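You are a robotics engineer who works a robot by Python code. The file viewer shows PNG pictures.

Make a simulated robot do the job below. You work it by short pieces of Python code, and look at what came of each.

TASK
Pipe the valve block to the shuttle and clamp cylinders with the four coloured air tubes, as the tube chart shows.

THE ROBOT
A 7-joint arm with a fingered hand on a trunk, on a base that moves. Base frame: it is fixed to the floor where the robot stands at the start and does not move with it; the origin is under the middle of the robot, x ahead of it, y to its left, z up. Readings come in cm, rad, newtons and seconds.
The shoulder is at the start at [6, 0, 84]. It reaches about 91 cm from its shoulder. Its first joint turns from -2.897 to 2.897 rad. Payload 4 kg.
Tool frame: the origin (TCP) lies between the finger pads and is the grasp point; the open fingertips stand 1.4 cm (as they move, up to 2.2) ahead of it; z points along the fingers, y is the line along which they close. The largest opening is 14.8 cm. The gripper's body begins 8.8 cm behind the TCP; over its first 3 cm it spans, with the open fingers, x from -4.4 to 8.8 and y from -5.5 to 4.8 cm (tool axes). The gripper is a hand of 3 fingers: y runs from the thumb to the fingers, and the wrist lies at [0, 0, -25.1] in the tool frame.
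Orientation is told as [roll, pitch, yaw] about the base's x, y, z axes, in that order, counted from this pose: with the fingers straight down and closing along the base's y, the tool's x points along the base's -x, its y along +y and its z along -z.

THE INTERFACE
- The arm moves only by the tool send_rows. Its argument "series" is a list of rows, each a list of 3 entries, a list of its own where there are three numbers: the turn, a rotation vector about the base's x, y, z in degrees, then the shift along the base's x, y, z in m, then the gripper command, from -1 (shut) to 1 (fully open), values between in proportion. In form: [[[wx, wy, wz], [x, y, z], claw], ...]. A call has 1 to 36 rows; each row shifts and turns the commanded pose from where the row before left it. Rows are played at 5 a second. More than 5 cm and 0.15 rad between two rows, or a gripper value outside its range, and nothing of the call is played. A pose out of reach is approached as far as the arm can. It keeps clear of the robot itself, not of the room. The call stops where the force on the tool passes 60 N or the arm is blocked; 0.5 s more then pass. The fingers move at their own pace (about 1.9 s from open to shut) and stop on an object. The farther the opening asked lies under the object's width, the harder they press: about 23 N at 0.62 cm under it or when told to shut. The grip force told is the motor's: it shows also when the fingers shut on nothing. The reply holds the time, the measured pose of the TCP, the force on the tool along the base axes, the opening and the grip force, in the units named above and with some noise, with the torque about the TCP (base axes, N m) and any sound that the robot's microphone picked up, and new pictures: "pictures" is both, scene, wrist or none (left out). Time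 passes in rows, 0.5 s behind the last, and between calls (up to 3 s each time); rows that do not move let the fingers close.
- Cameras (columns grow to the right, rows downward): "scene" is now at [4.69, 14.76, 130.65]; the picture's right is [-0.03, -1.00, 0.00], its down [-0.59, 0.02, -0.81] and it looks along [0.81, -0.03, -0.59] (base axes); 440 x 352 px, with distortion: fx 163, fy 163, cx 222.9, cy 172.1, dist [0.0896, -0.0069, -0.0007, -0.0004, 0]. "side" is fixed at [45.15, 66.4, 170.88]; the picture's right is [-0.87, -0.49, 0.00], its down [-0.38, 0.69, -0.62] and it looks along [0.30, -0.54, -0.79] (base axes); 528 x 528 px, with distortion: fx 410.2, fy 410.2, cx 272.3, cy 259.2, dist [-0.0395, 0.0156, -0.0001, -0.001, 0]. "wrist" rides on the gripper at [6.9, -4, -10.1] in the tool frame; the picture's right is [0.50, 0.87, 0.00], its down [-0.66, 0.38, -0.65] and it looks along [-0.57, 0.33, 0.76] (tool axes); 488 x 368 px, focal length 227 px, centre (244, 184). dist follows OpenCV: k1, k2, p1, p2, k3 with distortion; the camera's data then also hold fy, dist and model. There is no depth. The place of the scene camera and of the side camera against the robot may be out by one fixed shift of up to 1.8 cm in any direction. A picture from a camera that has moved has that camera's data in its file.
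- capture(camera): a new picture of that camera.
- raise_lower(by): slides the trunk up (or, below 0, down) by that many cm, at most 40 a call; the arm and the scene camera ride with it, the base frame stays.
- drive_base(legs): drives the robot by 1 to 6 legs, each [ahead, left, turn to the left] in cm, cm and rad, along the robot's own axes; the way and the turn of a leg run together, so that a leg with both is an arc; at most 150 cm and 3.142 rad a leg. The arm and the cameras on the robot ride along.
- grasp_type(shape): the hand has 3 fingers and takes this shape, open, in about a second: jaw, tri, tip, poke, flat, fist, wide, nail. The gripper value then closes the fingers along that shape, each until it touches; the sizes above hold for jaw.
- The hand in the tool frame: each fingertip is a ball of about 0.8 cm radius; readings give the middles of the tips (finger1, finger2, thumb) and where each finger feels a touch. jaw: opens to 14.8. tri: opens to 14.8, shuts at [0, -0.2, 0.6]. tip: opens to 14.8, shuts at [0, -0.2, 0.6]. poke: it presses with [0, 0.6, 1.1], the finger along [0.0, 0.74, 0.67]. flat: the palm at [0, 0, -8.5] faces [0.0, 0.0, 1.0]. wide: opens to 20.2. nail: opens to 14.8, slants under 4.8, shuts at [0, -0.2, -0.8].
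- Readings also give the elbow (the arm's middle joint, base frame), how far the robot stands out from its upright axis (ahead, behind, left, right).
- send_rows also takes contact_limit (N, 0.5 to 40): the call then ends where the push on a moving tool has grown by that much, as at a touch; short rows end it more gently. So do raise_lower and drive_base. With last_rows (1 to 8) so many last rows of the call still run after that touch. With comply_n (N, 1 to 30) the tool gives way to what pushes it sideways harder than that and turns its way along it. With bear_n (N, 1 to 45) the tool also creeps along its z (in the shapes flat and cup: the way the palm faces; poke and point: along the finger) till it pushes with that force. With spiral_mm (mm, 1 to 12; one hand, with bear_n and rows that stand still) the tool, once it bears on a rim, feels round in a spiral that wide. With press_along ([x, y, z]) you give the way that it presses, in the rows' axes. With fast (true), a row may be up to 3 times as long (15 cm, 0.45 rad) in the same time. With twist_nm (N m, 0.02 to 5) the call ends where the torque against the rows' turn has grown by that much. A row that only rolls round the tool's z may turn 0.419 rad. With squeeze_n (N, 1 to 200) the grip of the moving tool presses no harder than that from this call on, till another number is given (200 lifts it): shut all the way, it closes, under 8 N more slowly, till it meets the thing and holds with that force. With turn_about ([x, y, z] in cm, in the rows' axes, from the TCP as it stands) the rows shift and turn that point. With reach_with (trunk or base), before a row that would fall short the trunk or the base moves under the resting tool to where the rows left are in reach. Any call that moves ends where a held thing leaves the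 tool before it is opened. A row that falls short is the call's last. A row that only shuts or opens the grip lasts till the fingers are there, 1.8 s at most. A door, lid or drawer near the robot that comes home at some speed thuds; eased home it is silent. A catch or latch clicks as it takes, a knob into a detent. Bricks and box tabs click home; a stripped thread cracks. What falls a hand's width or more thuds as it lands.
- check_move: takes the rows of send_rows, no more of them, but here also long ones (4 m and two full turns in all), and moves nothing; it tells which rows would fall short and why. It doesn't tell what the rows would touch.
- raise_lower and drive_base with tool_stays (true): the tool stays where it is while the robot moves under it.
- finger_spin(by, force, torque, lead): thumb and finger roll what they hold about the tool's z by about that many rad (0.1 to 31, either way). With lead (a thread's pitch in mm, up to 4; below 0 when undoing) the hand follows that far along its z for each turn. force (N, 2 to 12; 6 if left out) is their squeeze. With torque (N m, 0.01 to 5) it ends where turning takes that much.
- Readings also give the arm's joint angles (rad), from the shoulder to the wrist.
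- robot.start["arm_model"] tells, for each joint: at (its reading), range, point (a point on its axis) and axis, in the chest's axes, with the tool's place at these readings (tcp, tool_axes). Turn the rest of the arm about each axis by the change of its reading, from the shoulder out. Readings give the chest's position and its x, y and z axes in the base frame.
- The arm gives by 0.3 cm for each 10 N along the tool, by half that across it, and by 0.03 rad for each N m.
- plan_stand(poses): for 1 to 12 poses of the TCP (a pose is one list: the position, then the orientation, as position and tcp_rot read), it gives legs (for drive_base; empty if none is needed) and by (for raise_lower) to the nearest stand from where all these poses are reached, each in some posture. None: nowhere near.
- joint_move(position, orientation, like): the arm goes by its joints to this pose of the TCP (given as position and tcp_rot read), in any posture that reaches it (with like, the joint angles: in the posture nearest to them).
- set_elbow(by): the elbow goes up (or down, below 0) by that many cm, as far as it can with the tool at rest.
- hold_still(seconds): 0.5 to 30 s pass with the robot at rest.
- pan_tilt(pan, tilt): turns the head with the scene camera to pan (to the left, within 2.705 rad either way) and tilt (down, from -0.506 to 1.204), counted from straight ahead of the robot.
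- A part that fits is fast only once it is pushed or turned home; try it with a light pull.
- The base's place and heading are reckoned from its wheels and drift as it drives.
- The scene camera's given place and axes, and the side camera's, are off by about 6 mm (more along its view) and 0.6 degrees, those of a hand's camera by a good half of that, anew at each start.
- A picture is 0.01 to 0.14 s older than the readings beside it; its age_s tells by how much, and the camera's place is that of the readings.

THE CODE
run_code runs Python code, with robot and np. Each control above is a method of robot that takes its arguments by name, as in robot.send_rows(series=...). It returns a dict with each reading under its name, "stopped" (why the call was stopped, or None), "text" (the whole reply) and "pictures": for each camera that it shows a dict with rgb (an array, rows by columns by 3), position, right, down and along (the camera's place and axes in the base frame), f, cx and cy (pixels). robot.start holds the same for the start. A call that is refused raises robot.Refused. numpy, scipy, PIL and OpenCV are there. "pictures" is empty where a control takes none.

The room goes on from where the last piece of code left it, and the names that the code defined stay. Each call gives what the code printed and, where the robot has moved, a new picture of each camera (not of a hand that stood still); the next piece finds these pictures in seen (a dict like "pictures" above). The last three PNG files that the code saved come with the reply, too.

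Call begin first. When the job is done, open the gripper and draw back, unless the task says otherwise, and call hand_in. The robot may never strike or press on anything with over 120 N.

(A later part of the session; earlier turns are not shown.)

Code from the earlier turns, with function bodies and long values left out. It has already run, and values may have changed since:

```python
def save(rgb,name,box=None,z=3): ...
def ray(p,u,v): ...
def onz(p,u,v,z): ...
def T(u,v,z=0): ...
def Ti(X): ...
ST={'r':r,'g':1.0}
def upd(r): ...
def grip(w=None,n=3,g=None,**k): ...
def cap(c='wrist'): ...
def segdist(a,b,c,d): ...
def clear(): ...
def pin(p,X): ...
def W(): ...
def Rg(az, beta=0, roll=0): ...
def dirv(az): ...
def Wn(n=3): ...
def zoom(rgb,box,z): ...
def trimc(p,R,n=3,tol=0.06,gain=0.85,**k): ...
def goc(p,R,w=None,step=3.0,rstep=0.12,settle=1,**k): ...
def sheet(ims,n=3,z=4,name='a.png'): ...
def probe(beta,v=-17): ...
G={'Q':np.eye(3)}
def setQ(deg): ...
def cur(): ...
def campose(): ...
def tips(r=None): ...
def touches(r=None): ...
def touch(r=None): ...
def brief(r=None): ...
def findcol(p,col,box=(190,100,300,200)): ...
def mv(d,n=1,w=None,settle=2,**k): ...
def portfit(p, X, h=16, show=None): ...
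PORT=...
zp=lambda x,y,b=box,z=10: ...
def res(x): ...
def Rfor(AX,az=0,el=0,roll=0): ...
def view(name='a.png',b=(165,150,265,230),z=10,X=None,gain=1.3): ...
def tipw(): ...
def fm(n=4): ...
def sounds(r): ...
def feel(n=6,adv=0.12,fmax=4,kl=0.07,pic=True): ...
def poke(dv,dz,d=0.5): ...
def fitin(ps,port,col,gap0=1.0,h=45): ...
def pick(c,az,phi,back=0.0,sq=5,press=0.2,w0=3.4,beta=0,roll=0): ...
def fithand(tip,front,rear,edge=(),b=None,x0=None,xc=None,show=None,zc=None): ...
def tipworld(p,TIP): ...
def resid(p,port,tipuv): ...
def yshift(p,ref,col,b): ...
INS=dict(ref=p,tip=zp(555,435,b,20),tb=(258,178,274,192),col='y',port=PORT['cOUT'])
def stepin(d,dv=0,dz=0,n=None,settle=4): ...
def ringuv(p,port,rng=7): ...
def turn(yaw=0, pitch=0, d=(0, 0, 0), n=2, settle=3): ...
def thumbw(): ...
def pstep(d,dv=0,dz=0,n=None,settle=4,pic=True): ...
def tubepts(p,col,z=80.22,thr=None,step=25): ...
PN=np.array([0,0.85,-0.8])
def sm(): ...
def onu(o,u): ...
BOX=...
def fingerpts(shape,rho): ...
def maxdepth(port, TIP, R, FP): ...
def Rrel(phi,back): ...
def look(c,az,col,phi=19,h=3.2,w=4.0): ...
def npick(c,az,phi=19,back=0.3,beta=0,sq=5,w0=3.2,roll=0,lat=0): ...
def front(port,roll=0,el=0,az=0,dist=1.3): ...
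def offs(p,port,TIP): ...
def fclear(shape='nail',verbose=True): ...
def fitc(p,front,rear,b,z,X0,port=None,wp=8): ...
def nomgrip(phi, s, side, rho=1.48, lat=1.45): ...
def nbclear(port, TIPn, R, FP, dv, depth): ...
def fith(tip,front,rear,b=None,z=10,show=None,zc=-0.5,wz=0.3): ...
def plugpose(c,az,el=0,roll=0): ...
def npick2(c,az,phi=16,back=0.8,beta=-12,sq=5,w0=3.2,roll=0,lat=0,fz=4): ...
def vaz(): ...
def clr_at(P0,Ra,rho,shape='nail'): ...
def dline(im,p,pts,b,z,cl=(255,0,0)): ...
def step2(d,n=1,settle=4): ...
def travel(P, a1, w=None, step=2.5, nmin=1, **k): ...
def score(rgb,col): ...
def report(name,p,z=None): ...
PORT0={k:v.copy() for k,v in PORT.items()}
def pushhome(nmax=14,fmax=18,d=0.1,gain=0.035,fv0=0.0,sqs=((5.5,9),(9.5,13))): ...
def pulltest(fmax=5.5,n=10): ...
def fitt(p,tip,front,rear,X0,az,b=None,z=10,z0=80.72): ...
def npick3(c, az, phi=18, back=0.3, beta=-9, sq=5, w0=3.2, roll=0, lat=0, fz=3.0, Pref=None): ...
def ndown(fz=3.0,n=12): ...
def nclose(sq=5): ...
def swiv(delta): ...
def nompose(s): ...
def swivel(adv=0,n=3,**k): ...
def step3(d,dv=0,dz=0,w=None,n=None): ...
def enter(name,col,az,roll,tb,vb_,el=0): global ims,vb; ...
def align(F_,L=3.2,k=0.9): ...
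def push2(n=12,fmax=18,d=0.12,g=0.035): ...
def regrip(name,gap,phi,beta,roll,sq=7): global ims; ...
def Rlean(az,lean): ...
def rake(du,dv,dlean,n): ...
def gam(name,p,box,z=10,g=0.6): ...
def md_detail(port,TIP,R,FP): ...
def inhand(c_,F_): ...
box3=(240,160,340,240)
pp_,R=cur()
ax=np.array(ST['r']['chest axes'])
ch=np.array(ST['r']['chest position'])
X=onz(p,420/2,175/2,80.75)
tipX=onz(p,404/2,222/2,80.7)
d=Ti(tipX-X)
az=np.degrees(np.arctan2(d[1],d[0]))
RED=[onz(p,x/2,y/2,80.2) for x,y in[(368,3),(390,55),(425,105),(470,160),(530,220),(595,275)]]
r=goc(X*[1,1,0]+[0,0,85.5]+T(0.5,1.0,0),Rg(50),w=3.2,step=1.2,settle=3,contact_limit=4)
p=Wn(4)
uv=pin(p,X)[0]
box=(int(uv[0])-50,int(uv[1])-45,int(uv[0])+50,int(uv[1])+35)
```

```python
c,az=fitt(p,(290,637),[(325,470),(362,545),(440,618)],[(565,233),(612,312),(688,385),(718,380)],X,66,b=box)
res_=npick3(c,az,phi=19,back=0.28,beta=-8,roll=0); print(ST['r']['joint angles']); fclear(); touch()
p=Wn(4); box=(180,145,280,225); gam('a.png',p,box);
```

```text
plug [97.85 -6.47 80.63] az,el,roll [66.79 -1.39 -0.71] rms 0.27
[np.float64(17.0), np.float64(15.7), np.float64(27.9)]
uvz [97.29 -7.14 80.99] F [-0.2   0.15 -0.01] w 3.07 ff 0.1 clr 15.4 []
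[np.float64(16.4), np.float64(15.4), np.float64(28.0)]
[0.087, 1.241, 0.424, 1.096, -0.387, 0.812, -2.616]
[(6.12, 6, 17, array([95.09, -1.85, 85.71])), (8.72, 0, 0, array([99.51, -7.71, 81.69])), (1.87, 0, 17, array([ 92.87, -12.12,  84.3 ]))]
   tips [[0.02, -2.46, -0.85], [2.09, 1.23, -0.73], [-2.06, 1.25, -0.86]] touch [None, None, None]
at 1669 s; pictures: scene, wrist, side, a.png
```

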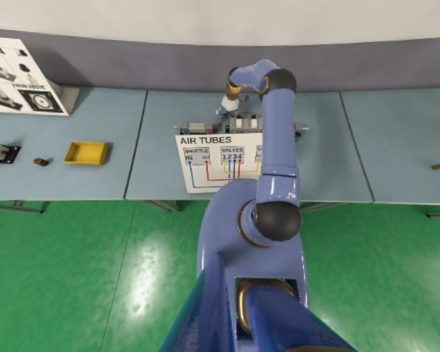

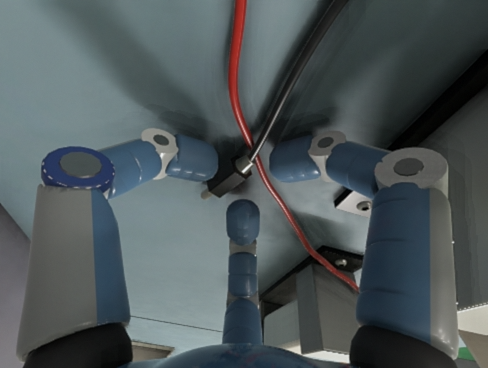

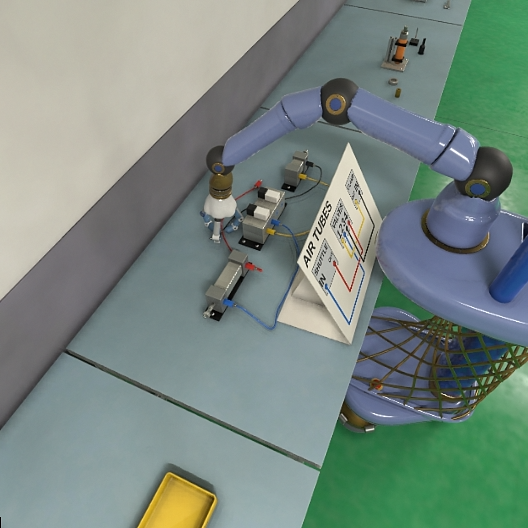

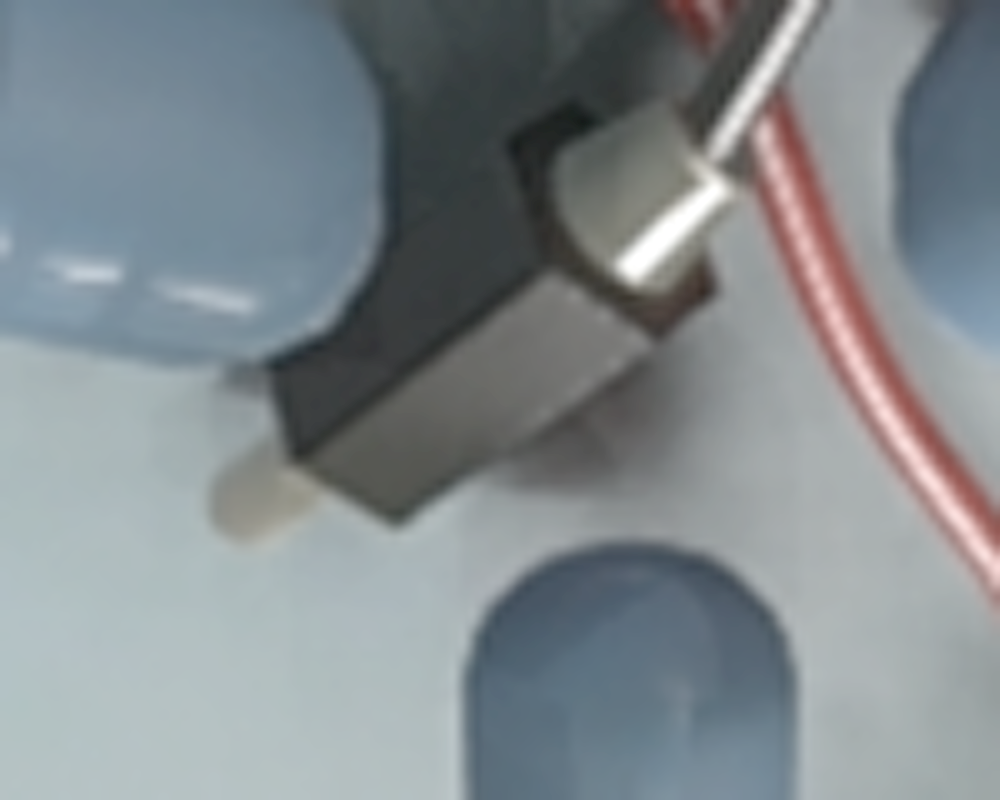

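```python
c2,az2=fitt(p,(248,500),[(266,362),(297,462),(398,525)],[(508,148),(553,268),(658,340),(718,290),(572,100)],c,az,b=box)
P0,Ra=campose(); pp=c2-0.28*dirv(az2); e=pp-(P0+Ra@PN); e[2]=0; print('e',Ti(e),'along',e@dirv(az2),'lat',e@dirv(az2+90))
assert np.linalg.norm(e)<0.5
mv(e*0.9,1); ndown(2.5); INS['col']='k'
ims=nclose(); sheet(ims,3,3,'a.png')
p=Wn(4); gam('b.png',p,box);
```

```text
plug [97.92 -6.3  80.57] az,el,roll [66.   -0.6  -2.05] rms 0.39
e [0.09 0.01 0.  ] along 0.044060078071125795 lat -0.07354507631448728
   z 80.53 [-0.33 -0.05 -0.17] ---
   z 80.38 [-0.39 -0.7  -0.1 ] ---
   z 80.30 [ 0.17 -0.08  0.04] ---
   z 80.21 [-0.46 -0.4   2.1 ] x--
   z 80.18 [-1.1  -1.03  4.36] x--
uvz [97.48 -7.3  80.05] F [ 0.28 -0.05  2.1 ] w 1.85 ff 4.6 clr 14.6 []
   tips [[0.02, -1.57, -1.0], [1.46, 0.67, -0.97], [-1.39, 0.79, -0.9]] touch [[-0.33, -0.86, -0.76], [0.92, 0.76, -0.51], [-0.97, 0.54, -0.64]]
uvz [97.35 -7.06 82.33] F [-0.46 -0.   -0.23] w 1.76 ff 5.1 clr 16.1 []
   tips [[-0.0, -1.52, -0.84], [1.46, 0.67, -0.97], [-1.39, 0.79, -0.9]] touch [[-0.24, -0.78, -0.76], [0.79, 0.67, -0.38], [-0.75, 0.6, -0.63]]
at 1680 s; pictures: scene, wrist, side, a.png, b.png
```

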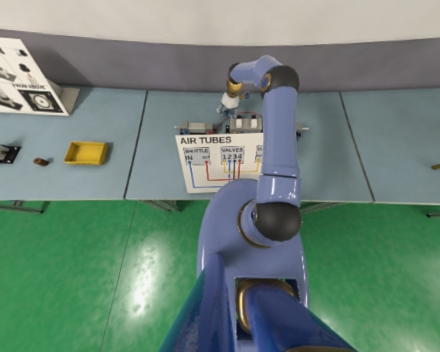

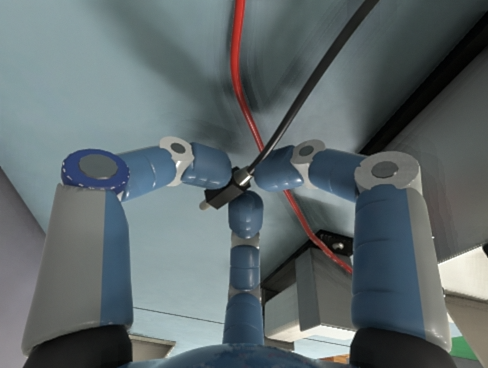

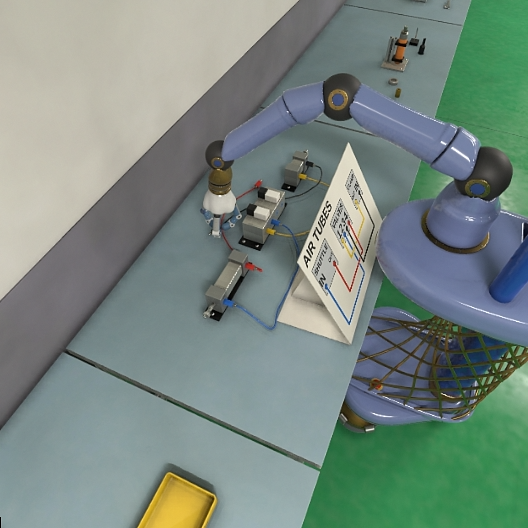

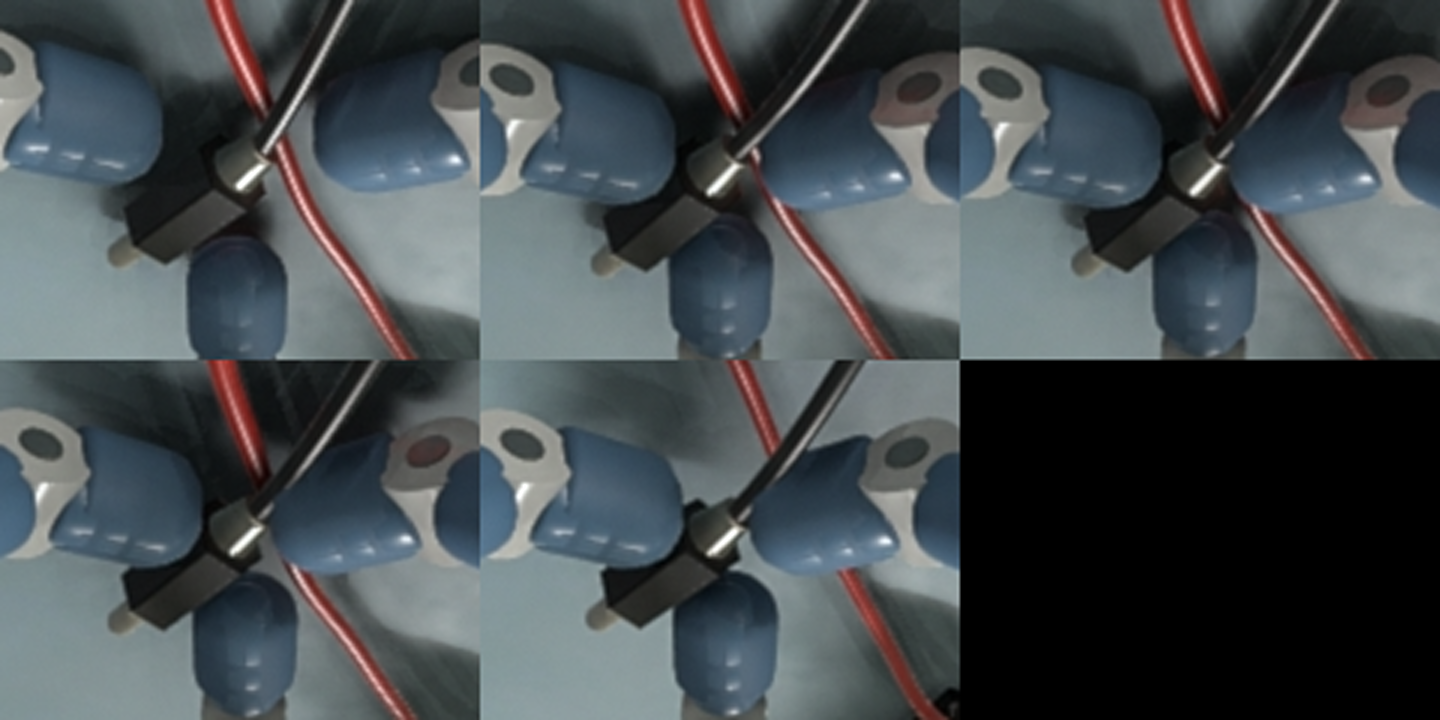

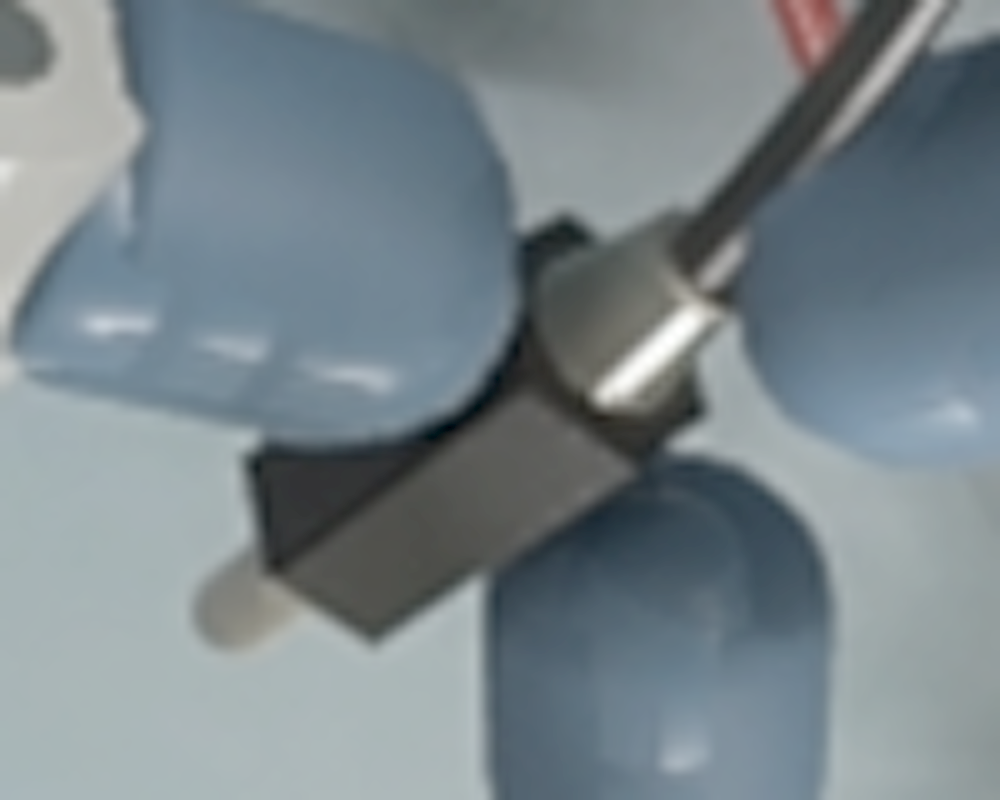

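```python
TIP,AX=fith((233,610),[(243,455),(270,570),(375,645)],[(530,388),(640,465),(707,410),(567,212)],zc=-0.4,wz=1)
PP=np.array([0.05,0.65,-0.45])
def getFP():
    tp=tips(); ang=np.degrees(np.arctan2(tp[:,1],tp[:,0]))%360
    rho=[np.hypot(*tp[np.argmin(abs((ang-a+180)%360-180)),:2]) for a in (30,150,270)]
    return fingerpts('nail',rho)
FP=getFP()
for d in(0,6,12):
    T2,A2=swiv(d)
    for roll in(14,18,22,26,30):
        R=Rfor(A2,3 if d==0 else 0,0,roll)
        print(d,roll,md_detail(PORT0['v3'],T2,R,FP),'nb %.2f'%nbclear(PORT0['v3'],T2,R,FP,3.82,0.4 if d==0 else 0.8))
```

```text
c [ 0.2   1.24 -0.28] yaw(+right) -18.2 pitch(+down) 8.5 roll 2.3 +- [0.06 0.04 0.07 0.43 0.53 0.78] rms 0.27 tip [1.02 3.72 0.11] s [5.38 2.88 3.64] lat [0.69 1.53 1.45]
0 14 [(0.03, 0, 12), (1.93, 0, 17)] nb 0.79
0 18 [(0.09, 0, 11), (1.93, 0, 17)] nb 1.00
0 22 [(0.11, 0, 11), (1.93, 0, 16)] nb 1.20
0 26 [(0.15, 0, 11), (1.93, 0, 16)] nb 1.39
0 30 [(0.19, 0, 10), (1.93, 0, 16)] nb 1.56
6 14 [(0.25, 0, 12), (1.7, 0, 17)] nb 0.65
6 18 [(0.3, 0, 11), (1.7, 0, 17)] nb 0.86
6 22 [(0.34, 0, 11), (1.7, 0, 17)] nb 1.05
6 26 [(0.41, 0, 10), (1.71, 0, 17)] nb 1.24
6 30 [(0.42, 0, 10), (1.72, 0, 17)] nb 1.40
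12 14 [(0.63, 0, 12), (1.15, 0, 17)] nb 0.57
12 18 [(0.66, 0, 11), (1.15, 0, 17)] nb 0.78
12 22 [(0.71, 0, 11), (1.15, 0, 17)] nb 0.99
12 26 [(0.74, 0, 10), (1.15, 0, 17)] nb 1.17
12 30 [(0.77, 0, 10), (1.16, 0, 17)] nb 1.35
at 1680 s; pictures: none, as the robot has not moved
```

```python
for d in(0,4,8,12,16):
    T2,A2=swiv(d)
    for el in(0,4):
        print(d,el,[(az,md_detail(PORT0['v3'],T2,Rfor(A2,az,el,24),FP)[0][0],md_detail(PORT0['v3'],T2,Rfor(A2,az,el,24),FP)[1][0]) for az in(-2,0,3,6,9)])
print({k:Ti(v) for k,v in PORT0.items()})
```

```text
0 0 [(-2, -0.05, 2.4), (0, 0.02, 2.26), (3, 0.13, 1.93), (6, 0.23, 1.6), (9, 0.32, 1.28)]
0 4 [(-2, 0.08, 2.47), (0, 0.15, 2.35), (3, 0.25, 2.15), (6, 0.35, 1.86), (9, 0.45, 1.53)]
4 0 [(-2, 0.18, 2.11), (0, 0.26, 1.89), (3, 0.37, 1.57), (6, 0.47, 1.24), (9, 0.57, 0.91)]
4 4 [(-2, 0.29, 2.22), (0, 0.37, 2.1), (3, 0.48, 1.84), (6, 0.59, 1.51), (9, 0.69, 1.17)]
8 0 [(-2, 0.42, 1.74), (0, 0.5, 1.52), (3, 0.62, 1.19), (6, 0.73, 0.87), (9, 0.84, 0.55)]
8 4 [(-2, 0.52, 1.98), (0, 0.6, 1.8), (3, 0.72, 1.47), (6, 0.83, 1.15), (9, 0.94, 0.83)]
12 0 [(-2, 0.65, 1.37), (0, 0.74, 1.15), (3, 0.86, 0.82), (6, 0.97, 0.49), (9, 1.09, 0.16)]
12 4 [(-2, 0.75, 1.66), (0, 0.84, 1.44), (3, 0.97, 1.11), (6, 1.09, 0.78), (9, 1.2, 0.45)]
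16 0 [(-2, 0.88, 1.02), (0, 0.97, 0.8), (3, 1.1, 0.47), (6, 1.22, 0.13), (9, 1.33, -0.2)]
16 4 [(-2, 0.99, 1.3), (0, 1.08, 1.09), (3, 1.21, 0.76), (6, 1.33, 0.42), (9, 1.45, 0.09)]
{'sIN': array([84.15, 14.6 , 84.3 ]), 'sOUT': array([84.15,  2.23, 84.3 ]), 'v1': array([ 84.15, -11.23,  84.3 ]), 'v2': array([ 84.15, -15.1 ,  84.3 ]), 'v3': array([ 84.15, -18.92,  84.3 ]), 'v4': array([ 84.15, -22.78,  84.3 ]), 'cOUT': array([ 84.05, -37.03,  84.25]), 'cIN': array([ 84.15, -43.9 ,  84.3 ])}
at 1680 s; pictures: none, as the robot has not moved
```

```python
r=goc(*plugpose(T(95,-12,91),62,0,0),step=1.5,contact_limit=4); brief()
r=goc(*plugpose(T(88,-24,96),55,0,0),step=1.5,settle=3,contact_limit=4); brief(); touch(); print(clear(),r['joint angles'])
p=Wn(3); save(p['rgb'],'a.png',None,2)
s=cap('side'); save(s['rgb'],'b.png',(230,140,390,350),5)
```

```text
uvz [ 94.24 -13.01  90.4 ] F [ 0.   0.  -0.8] w 1.67 ff 5.4 clr 20.8 []
uvz [ 87.34 -24.93  95.4 ] F [-0.06 -0.06 -0.49] w 1.64 ff 4.9 clr 17.5 []
   tips [[0.15, -1.44, -0.89], [1.42, 0.62, -0.98], [-1.39, 0.79, -0.9]] touch [[-0.22, -0.78, -0.75], [0.61, 0.79, -0.34], [-0.85, 0.57, -0.51]]
[np.float64(29.6), np.float64(20.9), np.float64(17.5)] [0.56, 0.696, 0.489, 1.703, -0.265, 0.737, -2.731]
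at 1691 s; pictures: scene, wrist, side, a.png, b.png
```

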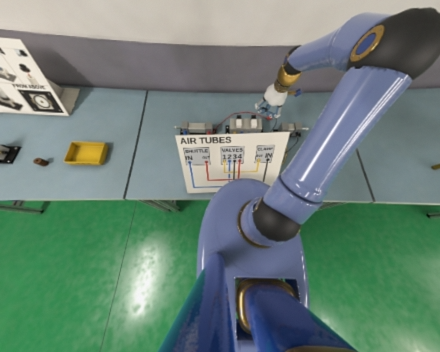

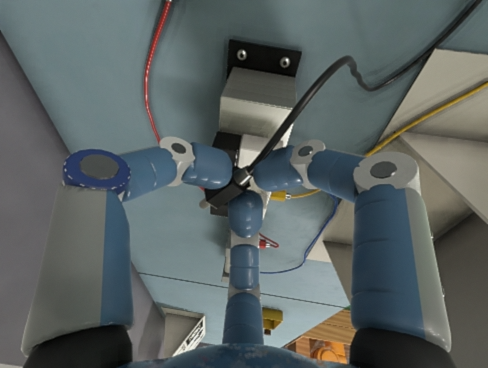

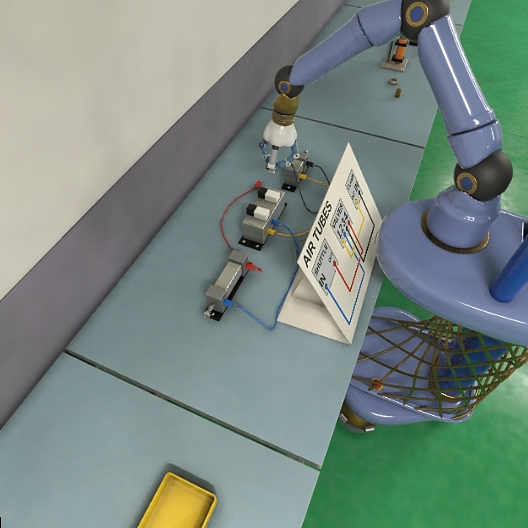

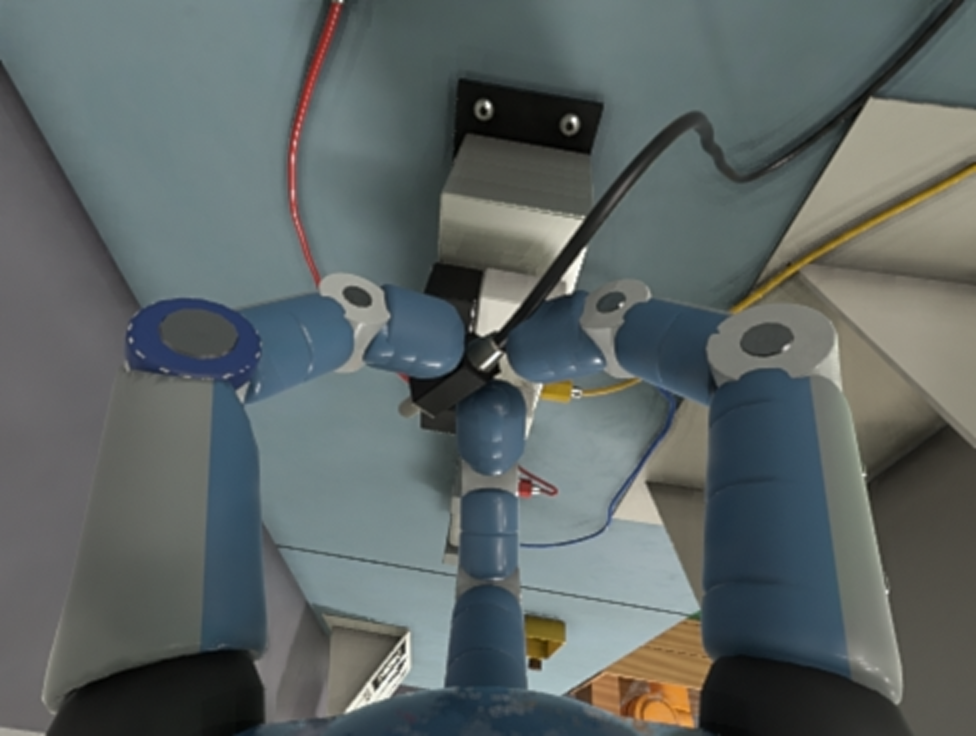

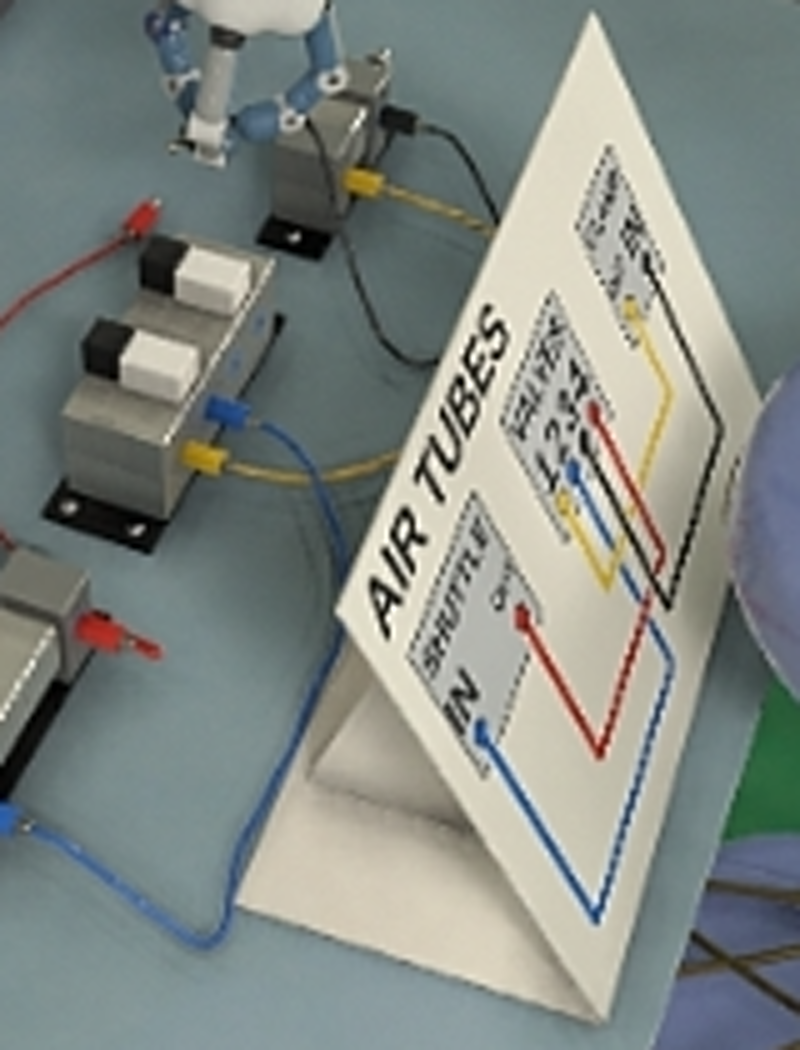

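```python
g0=onz(p,800/2,268/2,80.3); print('gusset tip',Ti(g0),'base corner',Ti(onz(p,870/2,98/2,80.3)))
o,d=ray(p,968/2,458/2); n_=dirv(92.7); g1=o+d*((g0-o)@n_)/(d@n_); print('hyp',Ti(g1))
gd=(g1-g0)/np.linalg.norm(g1-g0); print(Ti(gd*100)/100); g2=g0+gd*(19/gd[2]); print(Ti(g2))
def gclear(P,R,FP):
    X=P+FP[:,:3]@R.T; t=np.clip((X-g0)@gd,0,np.linalg.norm(g2-g0)); dist=np.linalg.norm(X-g0-t[:,None]*gd,axis=1)-FP[:,3]
    cam=P+R@G['CT']['position']; t=np.clip((cam-g0)@gd,0,30)
    return round(float(dist.min()),2),Ti(X[dist.argmin()]),'cam',Ti(cam),round(float(np.linalg.norm(cam-g0-t*gd)),1)
for u in(78.5,79.5,80.5):
    for z in(84.3,88,92):
        print(u,z,gclear(*plugpose(T(u,-19.2,z),6,3,24),FP))
```

```text
gusset tip [ 70.23 -20.56  80.3 ] base corner [ 72.48 -29.09  80.3 ]
hyp [ 68.17 -20.66  92.78]
[-0.16 -0.01  0.99]
[ 67.1  -20.71  99.3 ]
78.5 84.3 (1.54, array([ 71.24, -19.44,  88.06]), 'cam', array([ 70.5 , -27.83,  89.78]), 7.4)
78.5 88 (2.09, array([ 71.18, -19.15,  91.19]), 'cam', array([ 70.5 , -27.83,  93.48]), 7.6)
78.5 92 (2.69, array([ 71.18, -19.15,  95.19]), 'cam', array([ 70.5 , -27.83,  97.48]), 7.8)
79.5 84.3 (2.42, array([ 72.18, -19.15,  87.49]), 'cam', array([ 71.5 , -27.83,  89.78]), 7.7)
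79.5 88 (2.98, array([ 72.18, -19.15,  91.19]), 'cam', array([ 71.5 , -27.83,  93.48]), 7.9)
79.5 92 (3.6, array([ 72.18, -19.15,  95.19]), 'cam', array([ 71.5 , -27.83,  97.48]), 8.2)
80.5 84.3 (3.33, array([ 73.18, -19.15,  87.49]), 'cam', array([ 72.5 , -27.83,  89.78]), 8.1)
80.5 88 (3.91, array([ 73.18, -19.15,  91.19]), 'cam', array([ 72.5 , -27.83,  93.48]), 8.4)
80.5 92 (4.54, array([ 73.18, -19.15,  95.19]), 'cam', array([ 72.5 , -27.83,  97.48]), 8.7)
at 1691 s; pictures: none, as the robot has not moved
```

```python
r=goc(*plugpose(T(83,-22,96),8,0,0),step=1.5,rstep=0.08,settle=2,contact_limit=4); brief(); touch(); print(clear(),r['joint angles'])
ax=np.array(ST['r']['chest axes']); ch=np.array(ST['r']['chest position'])
d=T(31.4,-33.5,0)-ch*[1,1,0]
r=upd(robot.drive_base(legs=[[float(d@ax[0]),float(d@ax[1]),0]],tool_stays=True,contact_limit=10)); brief(); print(Ti(np.array(r['chest position'])),clear(),r['joint angles'],Ti(np.array(r['elbow'])))
r=goc(*plugpose(T(80.5,-19.5,93),6,0,28),step=1.0,rstep=0.06,settle=3,contact_limit=4); brief(); touch(); print(clear(),r['joint angles'],Ti(np.array(r['elbow'])))
```

```text
uvz [ 81.89 -22.    95.64] F [ 0.05 -0.48 -0.44] w 1.66 ff 5.2 clr 11.7 []
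   tips [[0.15, -1.44, -0.89], [1.42, 0.62, -0.98], [-1.39, 0.79, -0.9]] touch [[-0.24, -0.78, -0.8], [0.64, 0.71, -0.29], [-0.84, 0.56, -0.63]]
[np.float64(31.4), np.float64(17.4), np.float64(11.7)] [0.232, 0.476, 0.166, 2.014, -0.155, 0.511, -1.881]
uvz [ 81.66 -21.41  95.56] F [-0.09  0.11  0.1 ] w 1.66 ff 5.2 clr 11.5 []
[ 31.51 -32.78 115.57] [np.float64(31.3), np.float64(17.3), np.float64(11.5)] [-0.162, 0.497, 0.14, 1.972, -0.22, 0.543, -1.459] [ 56.38 -29.3  143.38]
uvz [ 79.29 -19.32  92.74] F [-0.05  0.04  0.02] w 1.65 ff 5.2 clr 9.0 []
   tips [[0.15, -1.44, -0.89], [1.4, 0.6, -0.83], [-1.39, 0.79, -0.9]] touch [[-0.25, -0.72, -0.82], [0.65, 0.83, -0.31], [-0.87, 0.63, -0.65]]
[np.float64(30.5), np.float64(12.0), np.float64(9.0)] [0.506, 0.684, 0.674, 2.094, 0.18, 0.36, -1.991] [ 59.19 -42.4  139.74]
at 1700 s; pictures: scene, wrist, side
```

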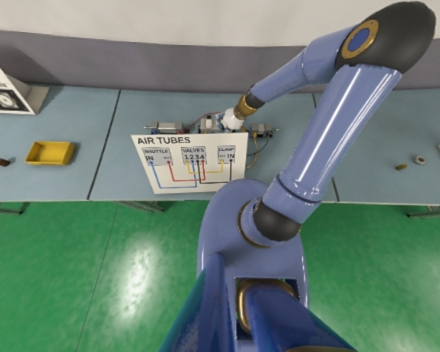

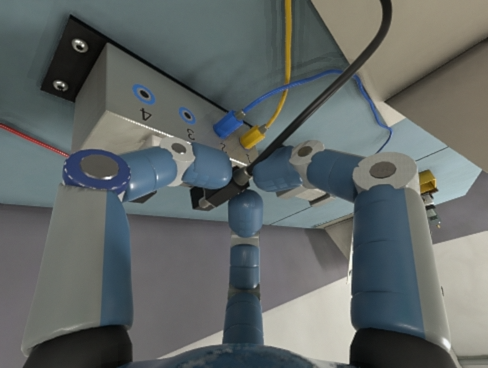

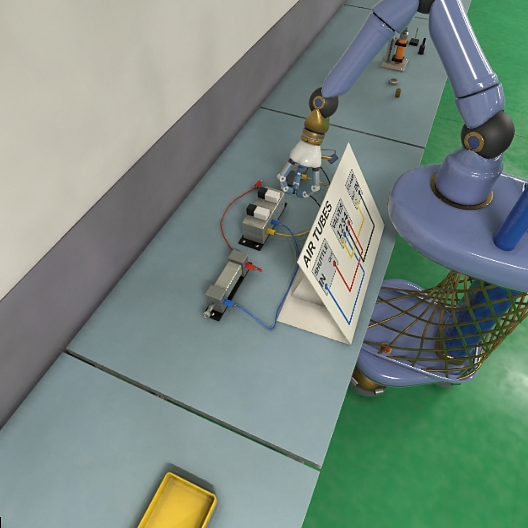

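```python
p=Wn(3); a3=report('v3',p); a4=report('v4',p)
r=goc(*plugpose(T(80.0,-19.2,88.5),6,2,30),step=0.8,rstep=0.05,settle=3,contact_limit=3); brief(); print(clear(),Ti(np.array(r['elbow']))); fclear()
p=Wn(4); a3=report('v3',p); a4=report('v4',p); gam('b.png',p,box);
```

```text
v3 old [ 83.98 -18.9   84.27] new [ 83.93 -18.4   84.27] q 0.81
v4 old [ 83.98 -22.76  84.27] new [ 83.92 -22.2   84.27] q 0.94
uvz [ 78.73 -18.89  88.15] F [0.58 0.23 0.06] w 1.65 ff 4.6 clr 7.1 []
[np.float64(29.1), np.float64(7.8), np.float64(7.1)] [ 61.55 -44.45 136.16]
[(3.36, 2, 8, array([ 81.06, -17.28,  91.1 ])), (3.56, 0, 8, array([ 79.64, -22.71,  87.8 ])), (6.26, 0, 0, array([ 77.23, -18.78,  88.91]))]
v3 old [ 83.98 -18.9   84.27] new [ 84.44 -18.85  84.27] q 0.01
v4 old [ 83.98 -22.76  84.27] new [ 83.77 -22.18  84.27] q 0.53
at 1703 s; pictures: scene, wrist, side, b.png
```

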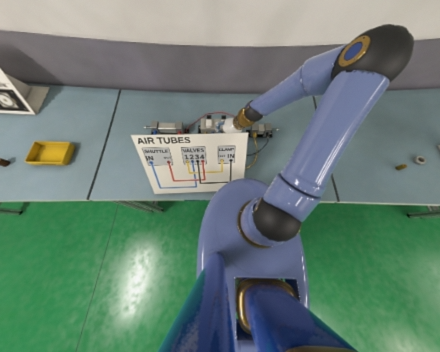

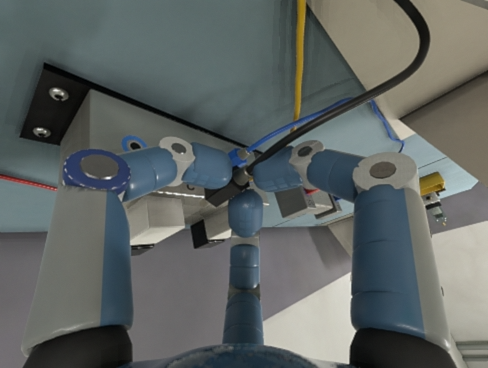

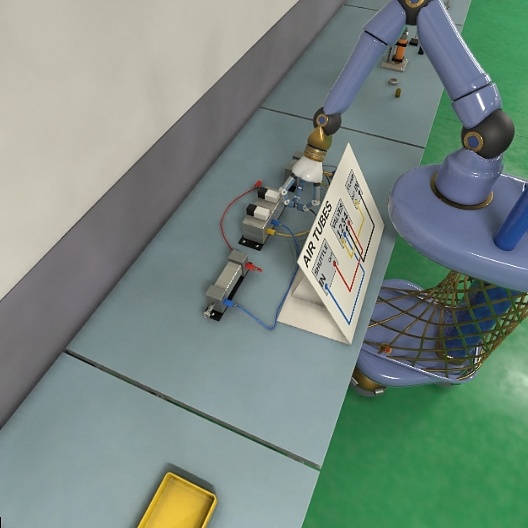

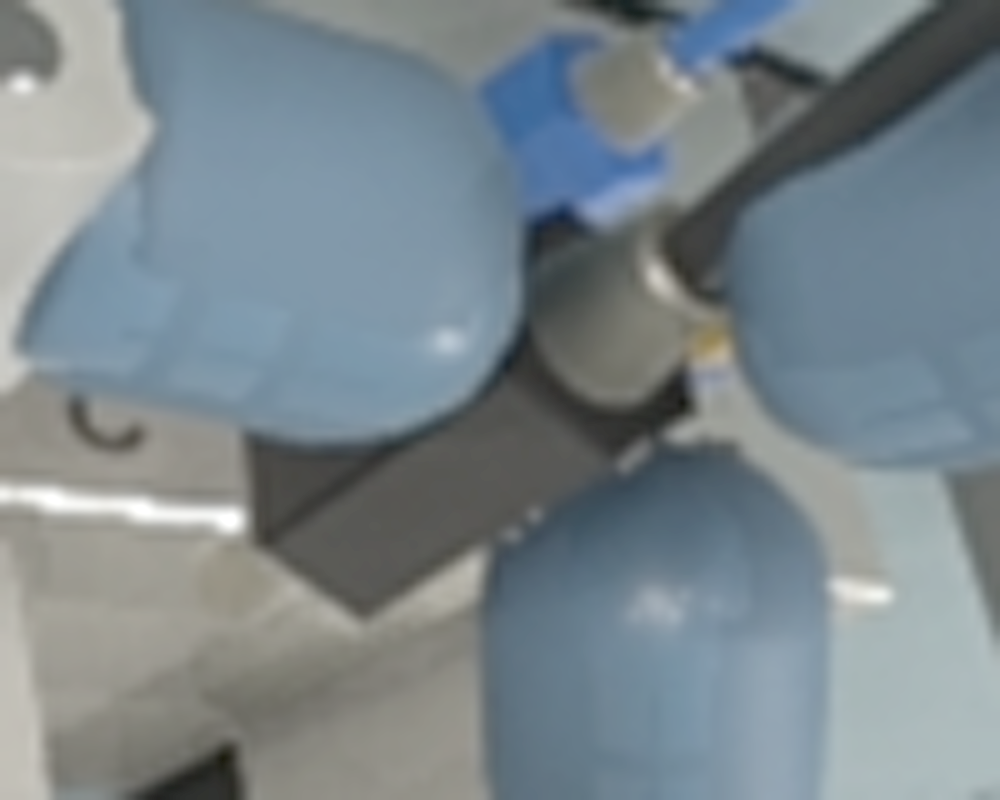

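```python
PORT['v3']=T(83.93,-18.38,84.27); PORT['v4']=T(83.92,-22.22,84.27)
TIP,AX=fith((238,578),[(245,428),(257,545),(365,618)],[(515,375),(612,460),(695,408)],zc=-0.3,wz=1)
FP=getFP()
def fclear(shape='nail',verbose=True,name=None):
    name=name or G.get('cur','v3')
    FP=getFP(); P0,Ra=campose(); off=Ti(PORT0[name])-Ti(PORT[name]); X=np.array([Ti(P0+Ra@x) for x in FP[:,:3]])+off; out=[]
    for k in range(3):
        s=slice(27*k,27*k+27); best=(9,)
        for j,b_ in enumerate(BOX):
            d=np.linalg.norm(np.maximum(0,np.maximum(np.array(b_[0::2])-X[s],X[s]-np.array(b_[1::2]))),axis=1)-FP[s,3]
            if d.min()<best[0]: best=(round(float(d.min()),2),j,int(d.argmin()),X[s][d.argmin()])
        out.append(best)
    if verbose: print(out)
    return out
G['cur']='v3'
el_=np.array(ST['r']['elbow']); p0,R0c=cur(); w0=p0-25.1*R0c[:,2]
def pclear(P,R):
    wr=P-25.1*R[:,2]; e=el_+(wr-w0)*[0.5,1,0.7]; c,d=T(66.8,13.5,106),T(68.8,-29.0,106)
    return [round(float(segdist(a,b,c,d)),1) for a,b in((e,wr),(wr,P))],Ti(wr)
for el in(-3,0,2):
  for roll in(30,35,40):
    print(el,roll,pclear(*plugpose(T(80,-18.6,84.3),6,el,roll)),md_detail(PORT0['v3'],TIP,Rfor(AX,6,el,roll),FP)[0][0],[x[0] for x in md_detail(PORT0['v3'],swiv(12)[0],Rfor(swiv(12)[1],0,el,roll),FP)])
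```

```text
c [ 0.25  1.32 -0.06] yaw(+right) -18.4 pitch(+down) 11.5 roll 5.9 +- [0.07 0.06 0.1  0.49 0.55 0.9 ] rms 0.30 tip [1.06 3.78 0.47] s [5.41 3.11 3.81] lat [0.83 1.49 1.52]
-3 30 ([7.1, 7.6], array([ 76.21, -30.5 , 106.05])) 0.5 [1.01, 1.34]
-3 35 ([7.9, 8.4], array([ 76.4 , -32.34, 104.97])) 0.52 [1.03, 1.34]
-3 40 ([9.0, 9.5], array([ 76.58, -34.08, 103.73])) 0.46 [1.07, 1.34]
0 30 ([6.0, 6.3], array([ 74.92, -30.49, 105.79])) 0.58 [1.08, 1.55]
0 35 ([6.9, 7.2], array([ 75.11, -32.31, 104.73])) 0.6 [1.1, 1.55]
0 40 ([8.1, 8.6], array([ 75.29, -34.03, 103.51])) 0.61 [1.13, 1.55]
2 30 ([5.2, 5.5], array([ 74.07, -30.46, 105.59])) 0.64 [1.14, 1.69]
2 35 ([6.2, 6.5], array([ 74.26, -32.26, 104.54])) 0.65 [1.14, 1.69]
2 40 ([7.6, 8.0], array([ 74.44, -33.97, 103.33])) 0.66 [1.16, 1.69]
at 1703 s; pictures: none, as the robot has not moved
```

```python
r=goc(*plugpose(T(80.0,-18.6,84.3),4,0,34),step=0.6,rstep=0.04,settle=3,contact_limit=3); brief(); print(clear(),Ti(np.array(r['elbow']))); fclear(); touch()
p=Wn(4); a3=report('v3',p); gam('b.png',p,box);
```

```text
uvz [ 78.83 -18.48  84.15] F [-0.01 -0.06  0.15] w 1.65 ff 4.9 clr 6.3 []
[np.float64(27.4), np.float64(6.3), np.float64(6.5)] [ 63.36 -47.5  131.21]
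[(1.52, 2, 17, array([ 82.37, -18.28,  90.37])), (3.22, 0, 15, array([ 79.89, -25.29,  84.54])), (5.65, 0, 0, array([ 77.62, -19.02,  84.78]))]
   tips [[0.15, -1.44, -0.89], [1.4, 0.6, -0.83], [-1.39, 0.79, -0.9]] touch [[-0.19, -0.78, -0.82], [0.71, 0.78, -0.31], [-0.8, 0.52, -0.61]]
v3 old [ 83.93 -18.38  84.27] new [ 83.67 -18.64  84.27] q 0.91
at 1706 s; pictures: scene, wrist, side, b.png
```

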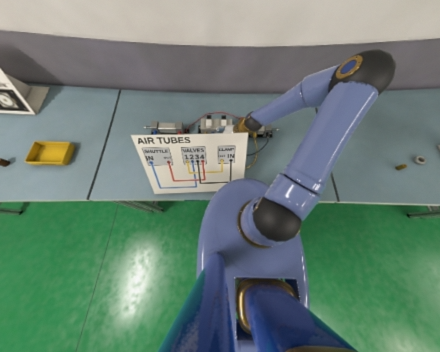

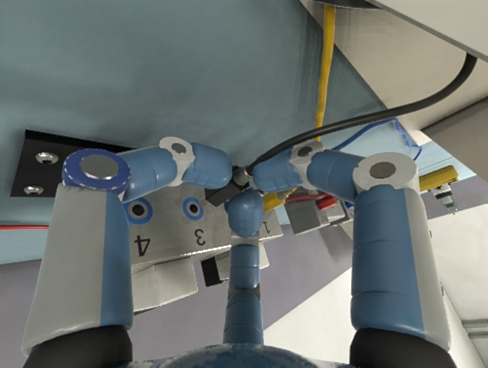

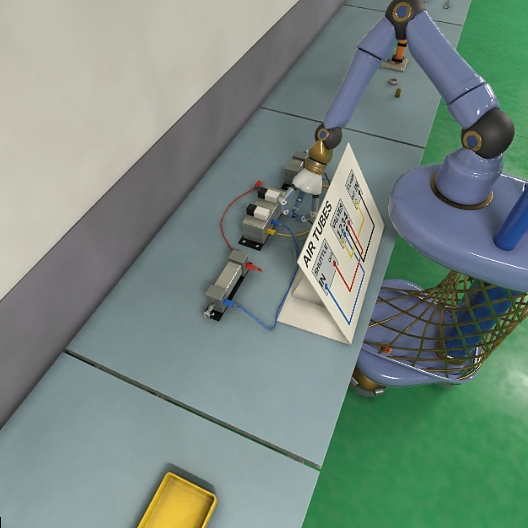

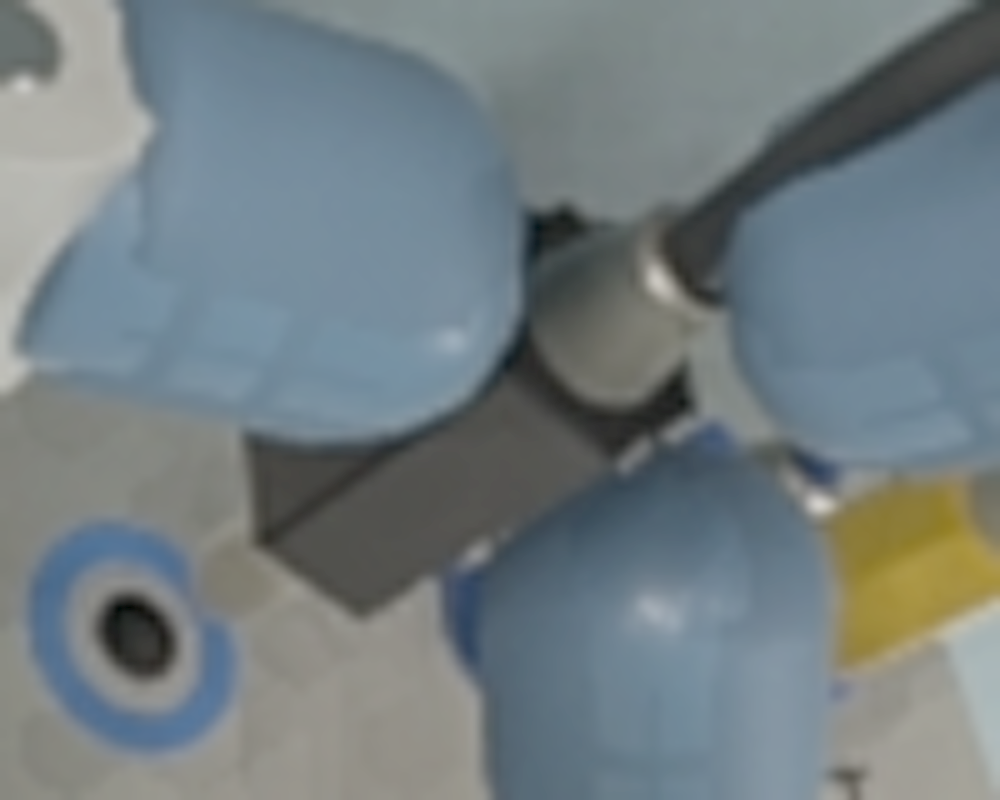

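```python
uv,q=ringuv(p,PORT['v3']); o_,d_=ray(p,*uv); X=o_+d_*((PORT['v3']-o_)@d_); print(Ti(X),Ti(d_*100)/100); PORT['v3']=X
vb=(165,175,235,240); vb2=(175,150,275,230)
INS.update(ref=p,tip=pin(G['CT'],TIP-0.25*AX)[0],tb=(201,186,226,208),col='k',port=PORT['v3']); ims=[]
o,q=offs(p,INS['port'],TIP); print(o,q)
stepin(o[0]-0.7,o[1]-0.03,o[2]); o,q=offs(Wn(3),INS['port'],TIP); print(o,q)
stepin(o[0]-0.3,o[1]*0.8,o[2]*0.8); o,q=offs(Wn(3),INS['port'],TIP); print(o,q); print(clear()); fclear()
sheet(ims,2,2)
```

```text
[ 83.93 -18.43  84.17] [ 0.76  0.6  -0.27]
[ 1.07  0.09 -0.07] 0.9145331300608038
step 0.37 0.06 -0.07 F [-0.06  0.25 -0.19] w 1.64 ff 5.0 slip [-0.12  0.  ] a,b [-1.   -0.09] q 0.84 [] T xxx
[ 0.79  0.12 -0.03] 0.8408535236387314
step 0.49 0.10 -0.02 F [ 0.06  0.11 -0.4 ] w 1.64 ff 5.1 slip [0. 0.] a,b [-0.87 -0.16] q 0.85 [] T xxx
[0.49 0.05 0.04] 0.8455840990657493
[np.float64(27.1), np.float64(6.8), np.float64(7.1)]
[(0.96, 0, 10, array([ 82.23, -17.8 ,  87.55])), (2.61, 0, 15, array([ 80.51, -25.23,  84.59])), (5.02, 0, 0, array([ 78.25, -18.95,  84.84]))]
at 1708 s; pictures: scene, wrist, side, a.png
```

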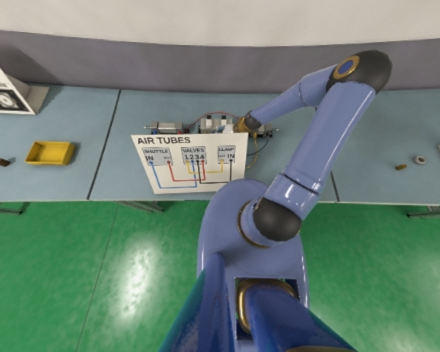

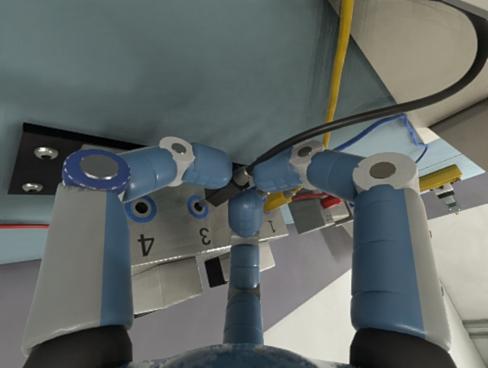

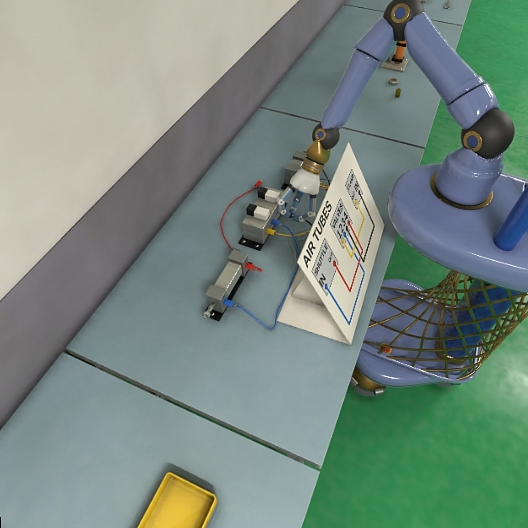

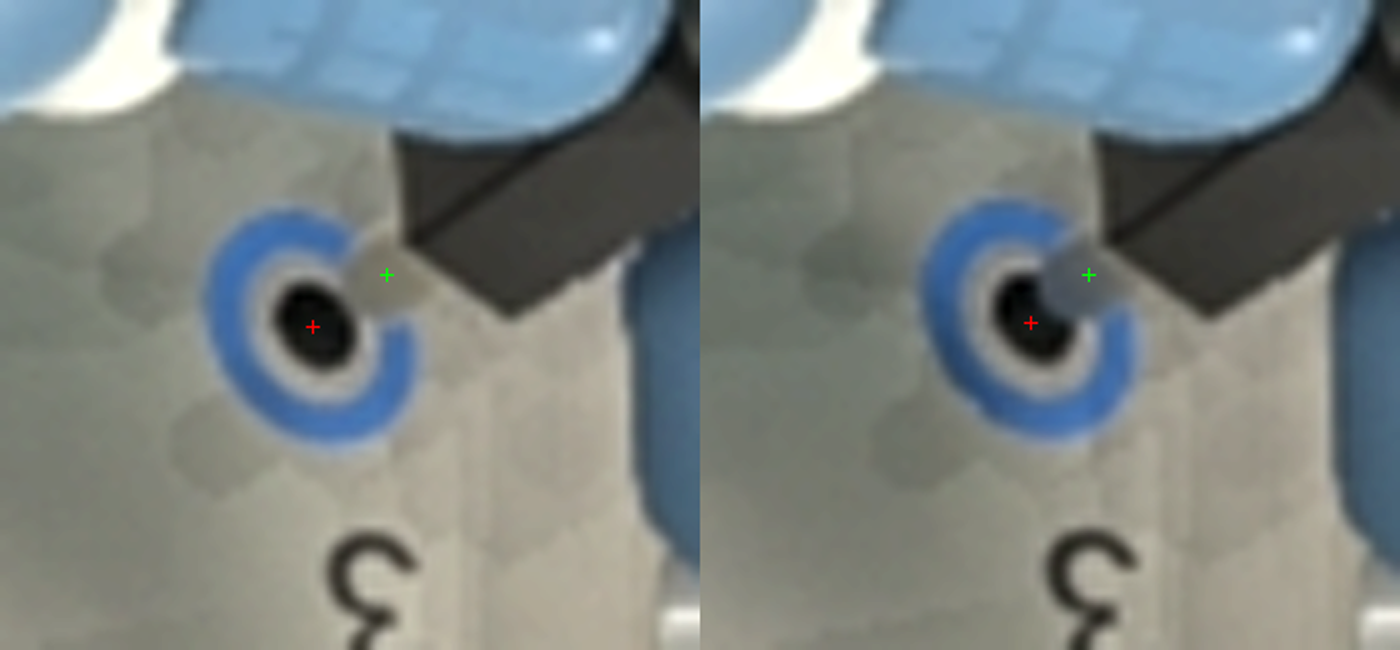

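```python
ims=[]
F=stepin(0.25,0.03,0.03); o,q=offs(Wn(3),INS['port'],TIP); print(o,q)
for i in range(5):
    F=stepin(0.12,0,float(np.clip(o[2]*0.4,-.04,.04))); o,q=offs(Wn(2),INS['port'],TIP); print('    ',o,q)
    if np.linalg.norm(F)>1.3 or o[0]<-0.25: break
fclear(); sheet(ims,3,1.3)
```

```text
step 0.25 0.03 0.03 F [-0.15 -0.11  0.04] w 1.64 ff 5.1 slip [0. 0.] a,b [-0.55 -0.06] q 0.84 [] T xxx
[ 0.16 -0.07  0.05] 0.8364713168299082
step 0.12 0.00 0.02 F [ 0.04 -0.21 -0.09] w 1.64 ff 4.8 slip [0.12 0.  ] a,b [-0.3  -0.03] q 0.82 [] T xxx
     [ 0.07  0.06 -0.01] 0.8120049934472138
step 0.12 0.00 -0.00 F [ 0.09  0.11 -0.13] w 1.64 ff 4.8 slip [0.   0.12] a,b [-0.14 -0.04] q 0.77 [] T xxx
     [-0.13 -0.01  0.02] 0.7743364236428418
step 0.12 0.00 0.01 F [0.29 0.21 0.2 ] w 1.64 ff 5.5 slip [0.   0.12] a,b [0.1  0.07] q 0.69 [] T xxx
     [-0.34 -0.09  0.01] 0.6937036997196597
[(0.3, 0, 10, array([ 82.88, -17.52,  87.43])), (1.95, 0, 16, array([ 81.16, -25.34,  84.65])), (4.37, 0, 0, array([ 78.9 , -18.67,  84.71]))]
at 1713 s; pictures: scene, wrist, side, a.png
```

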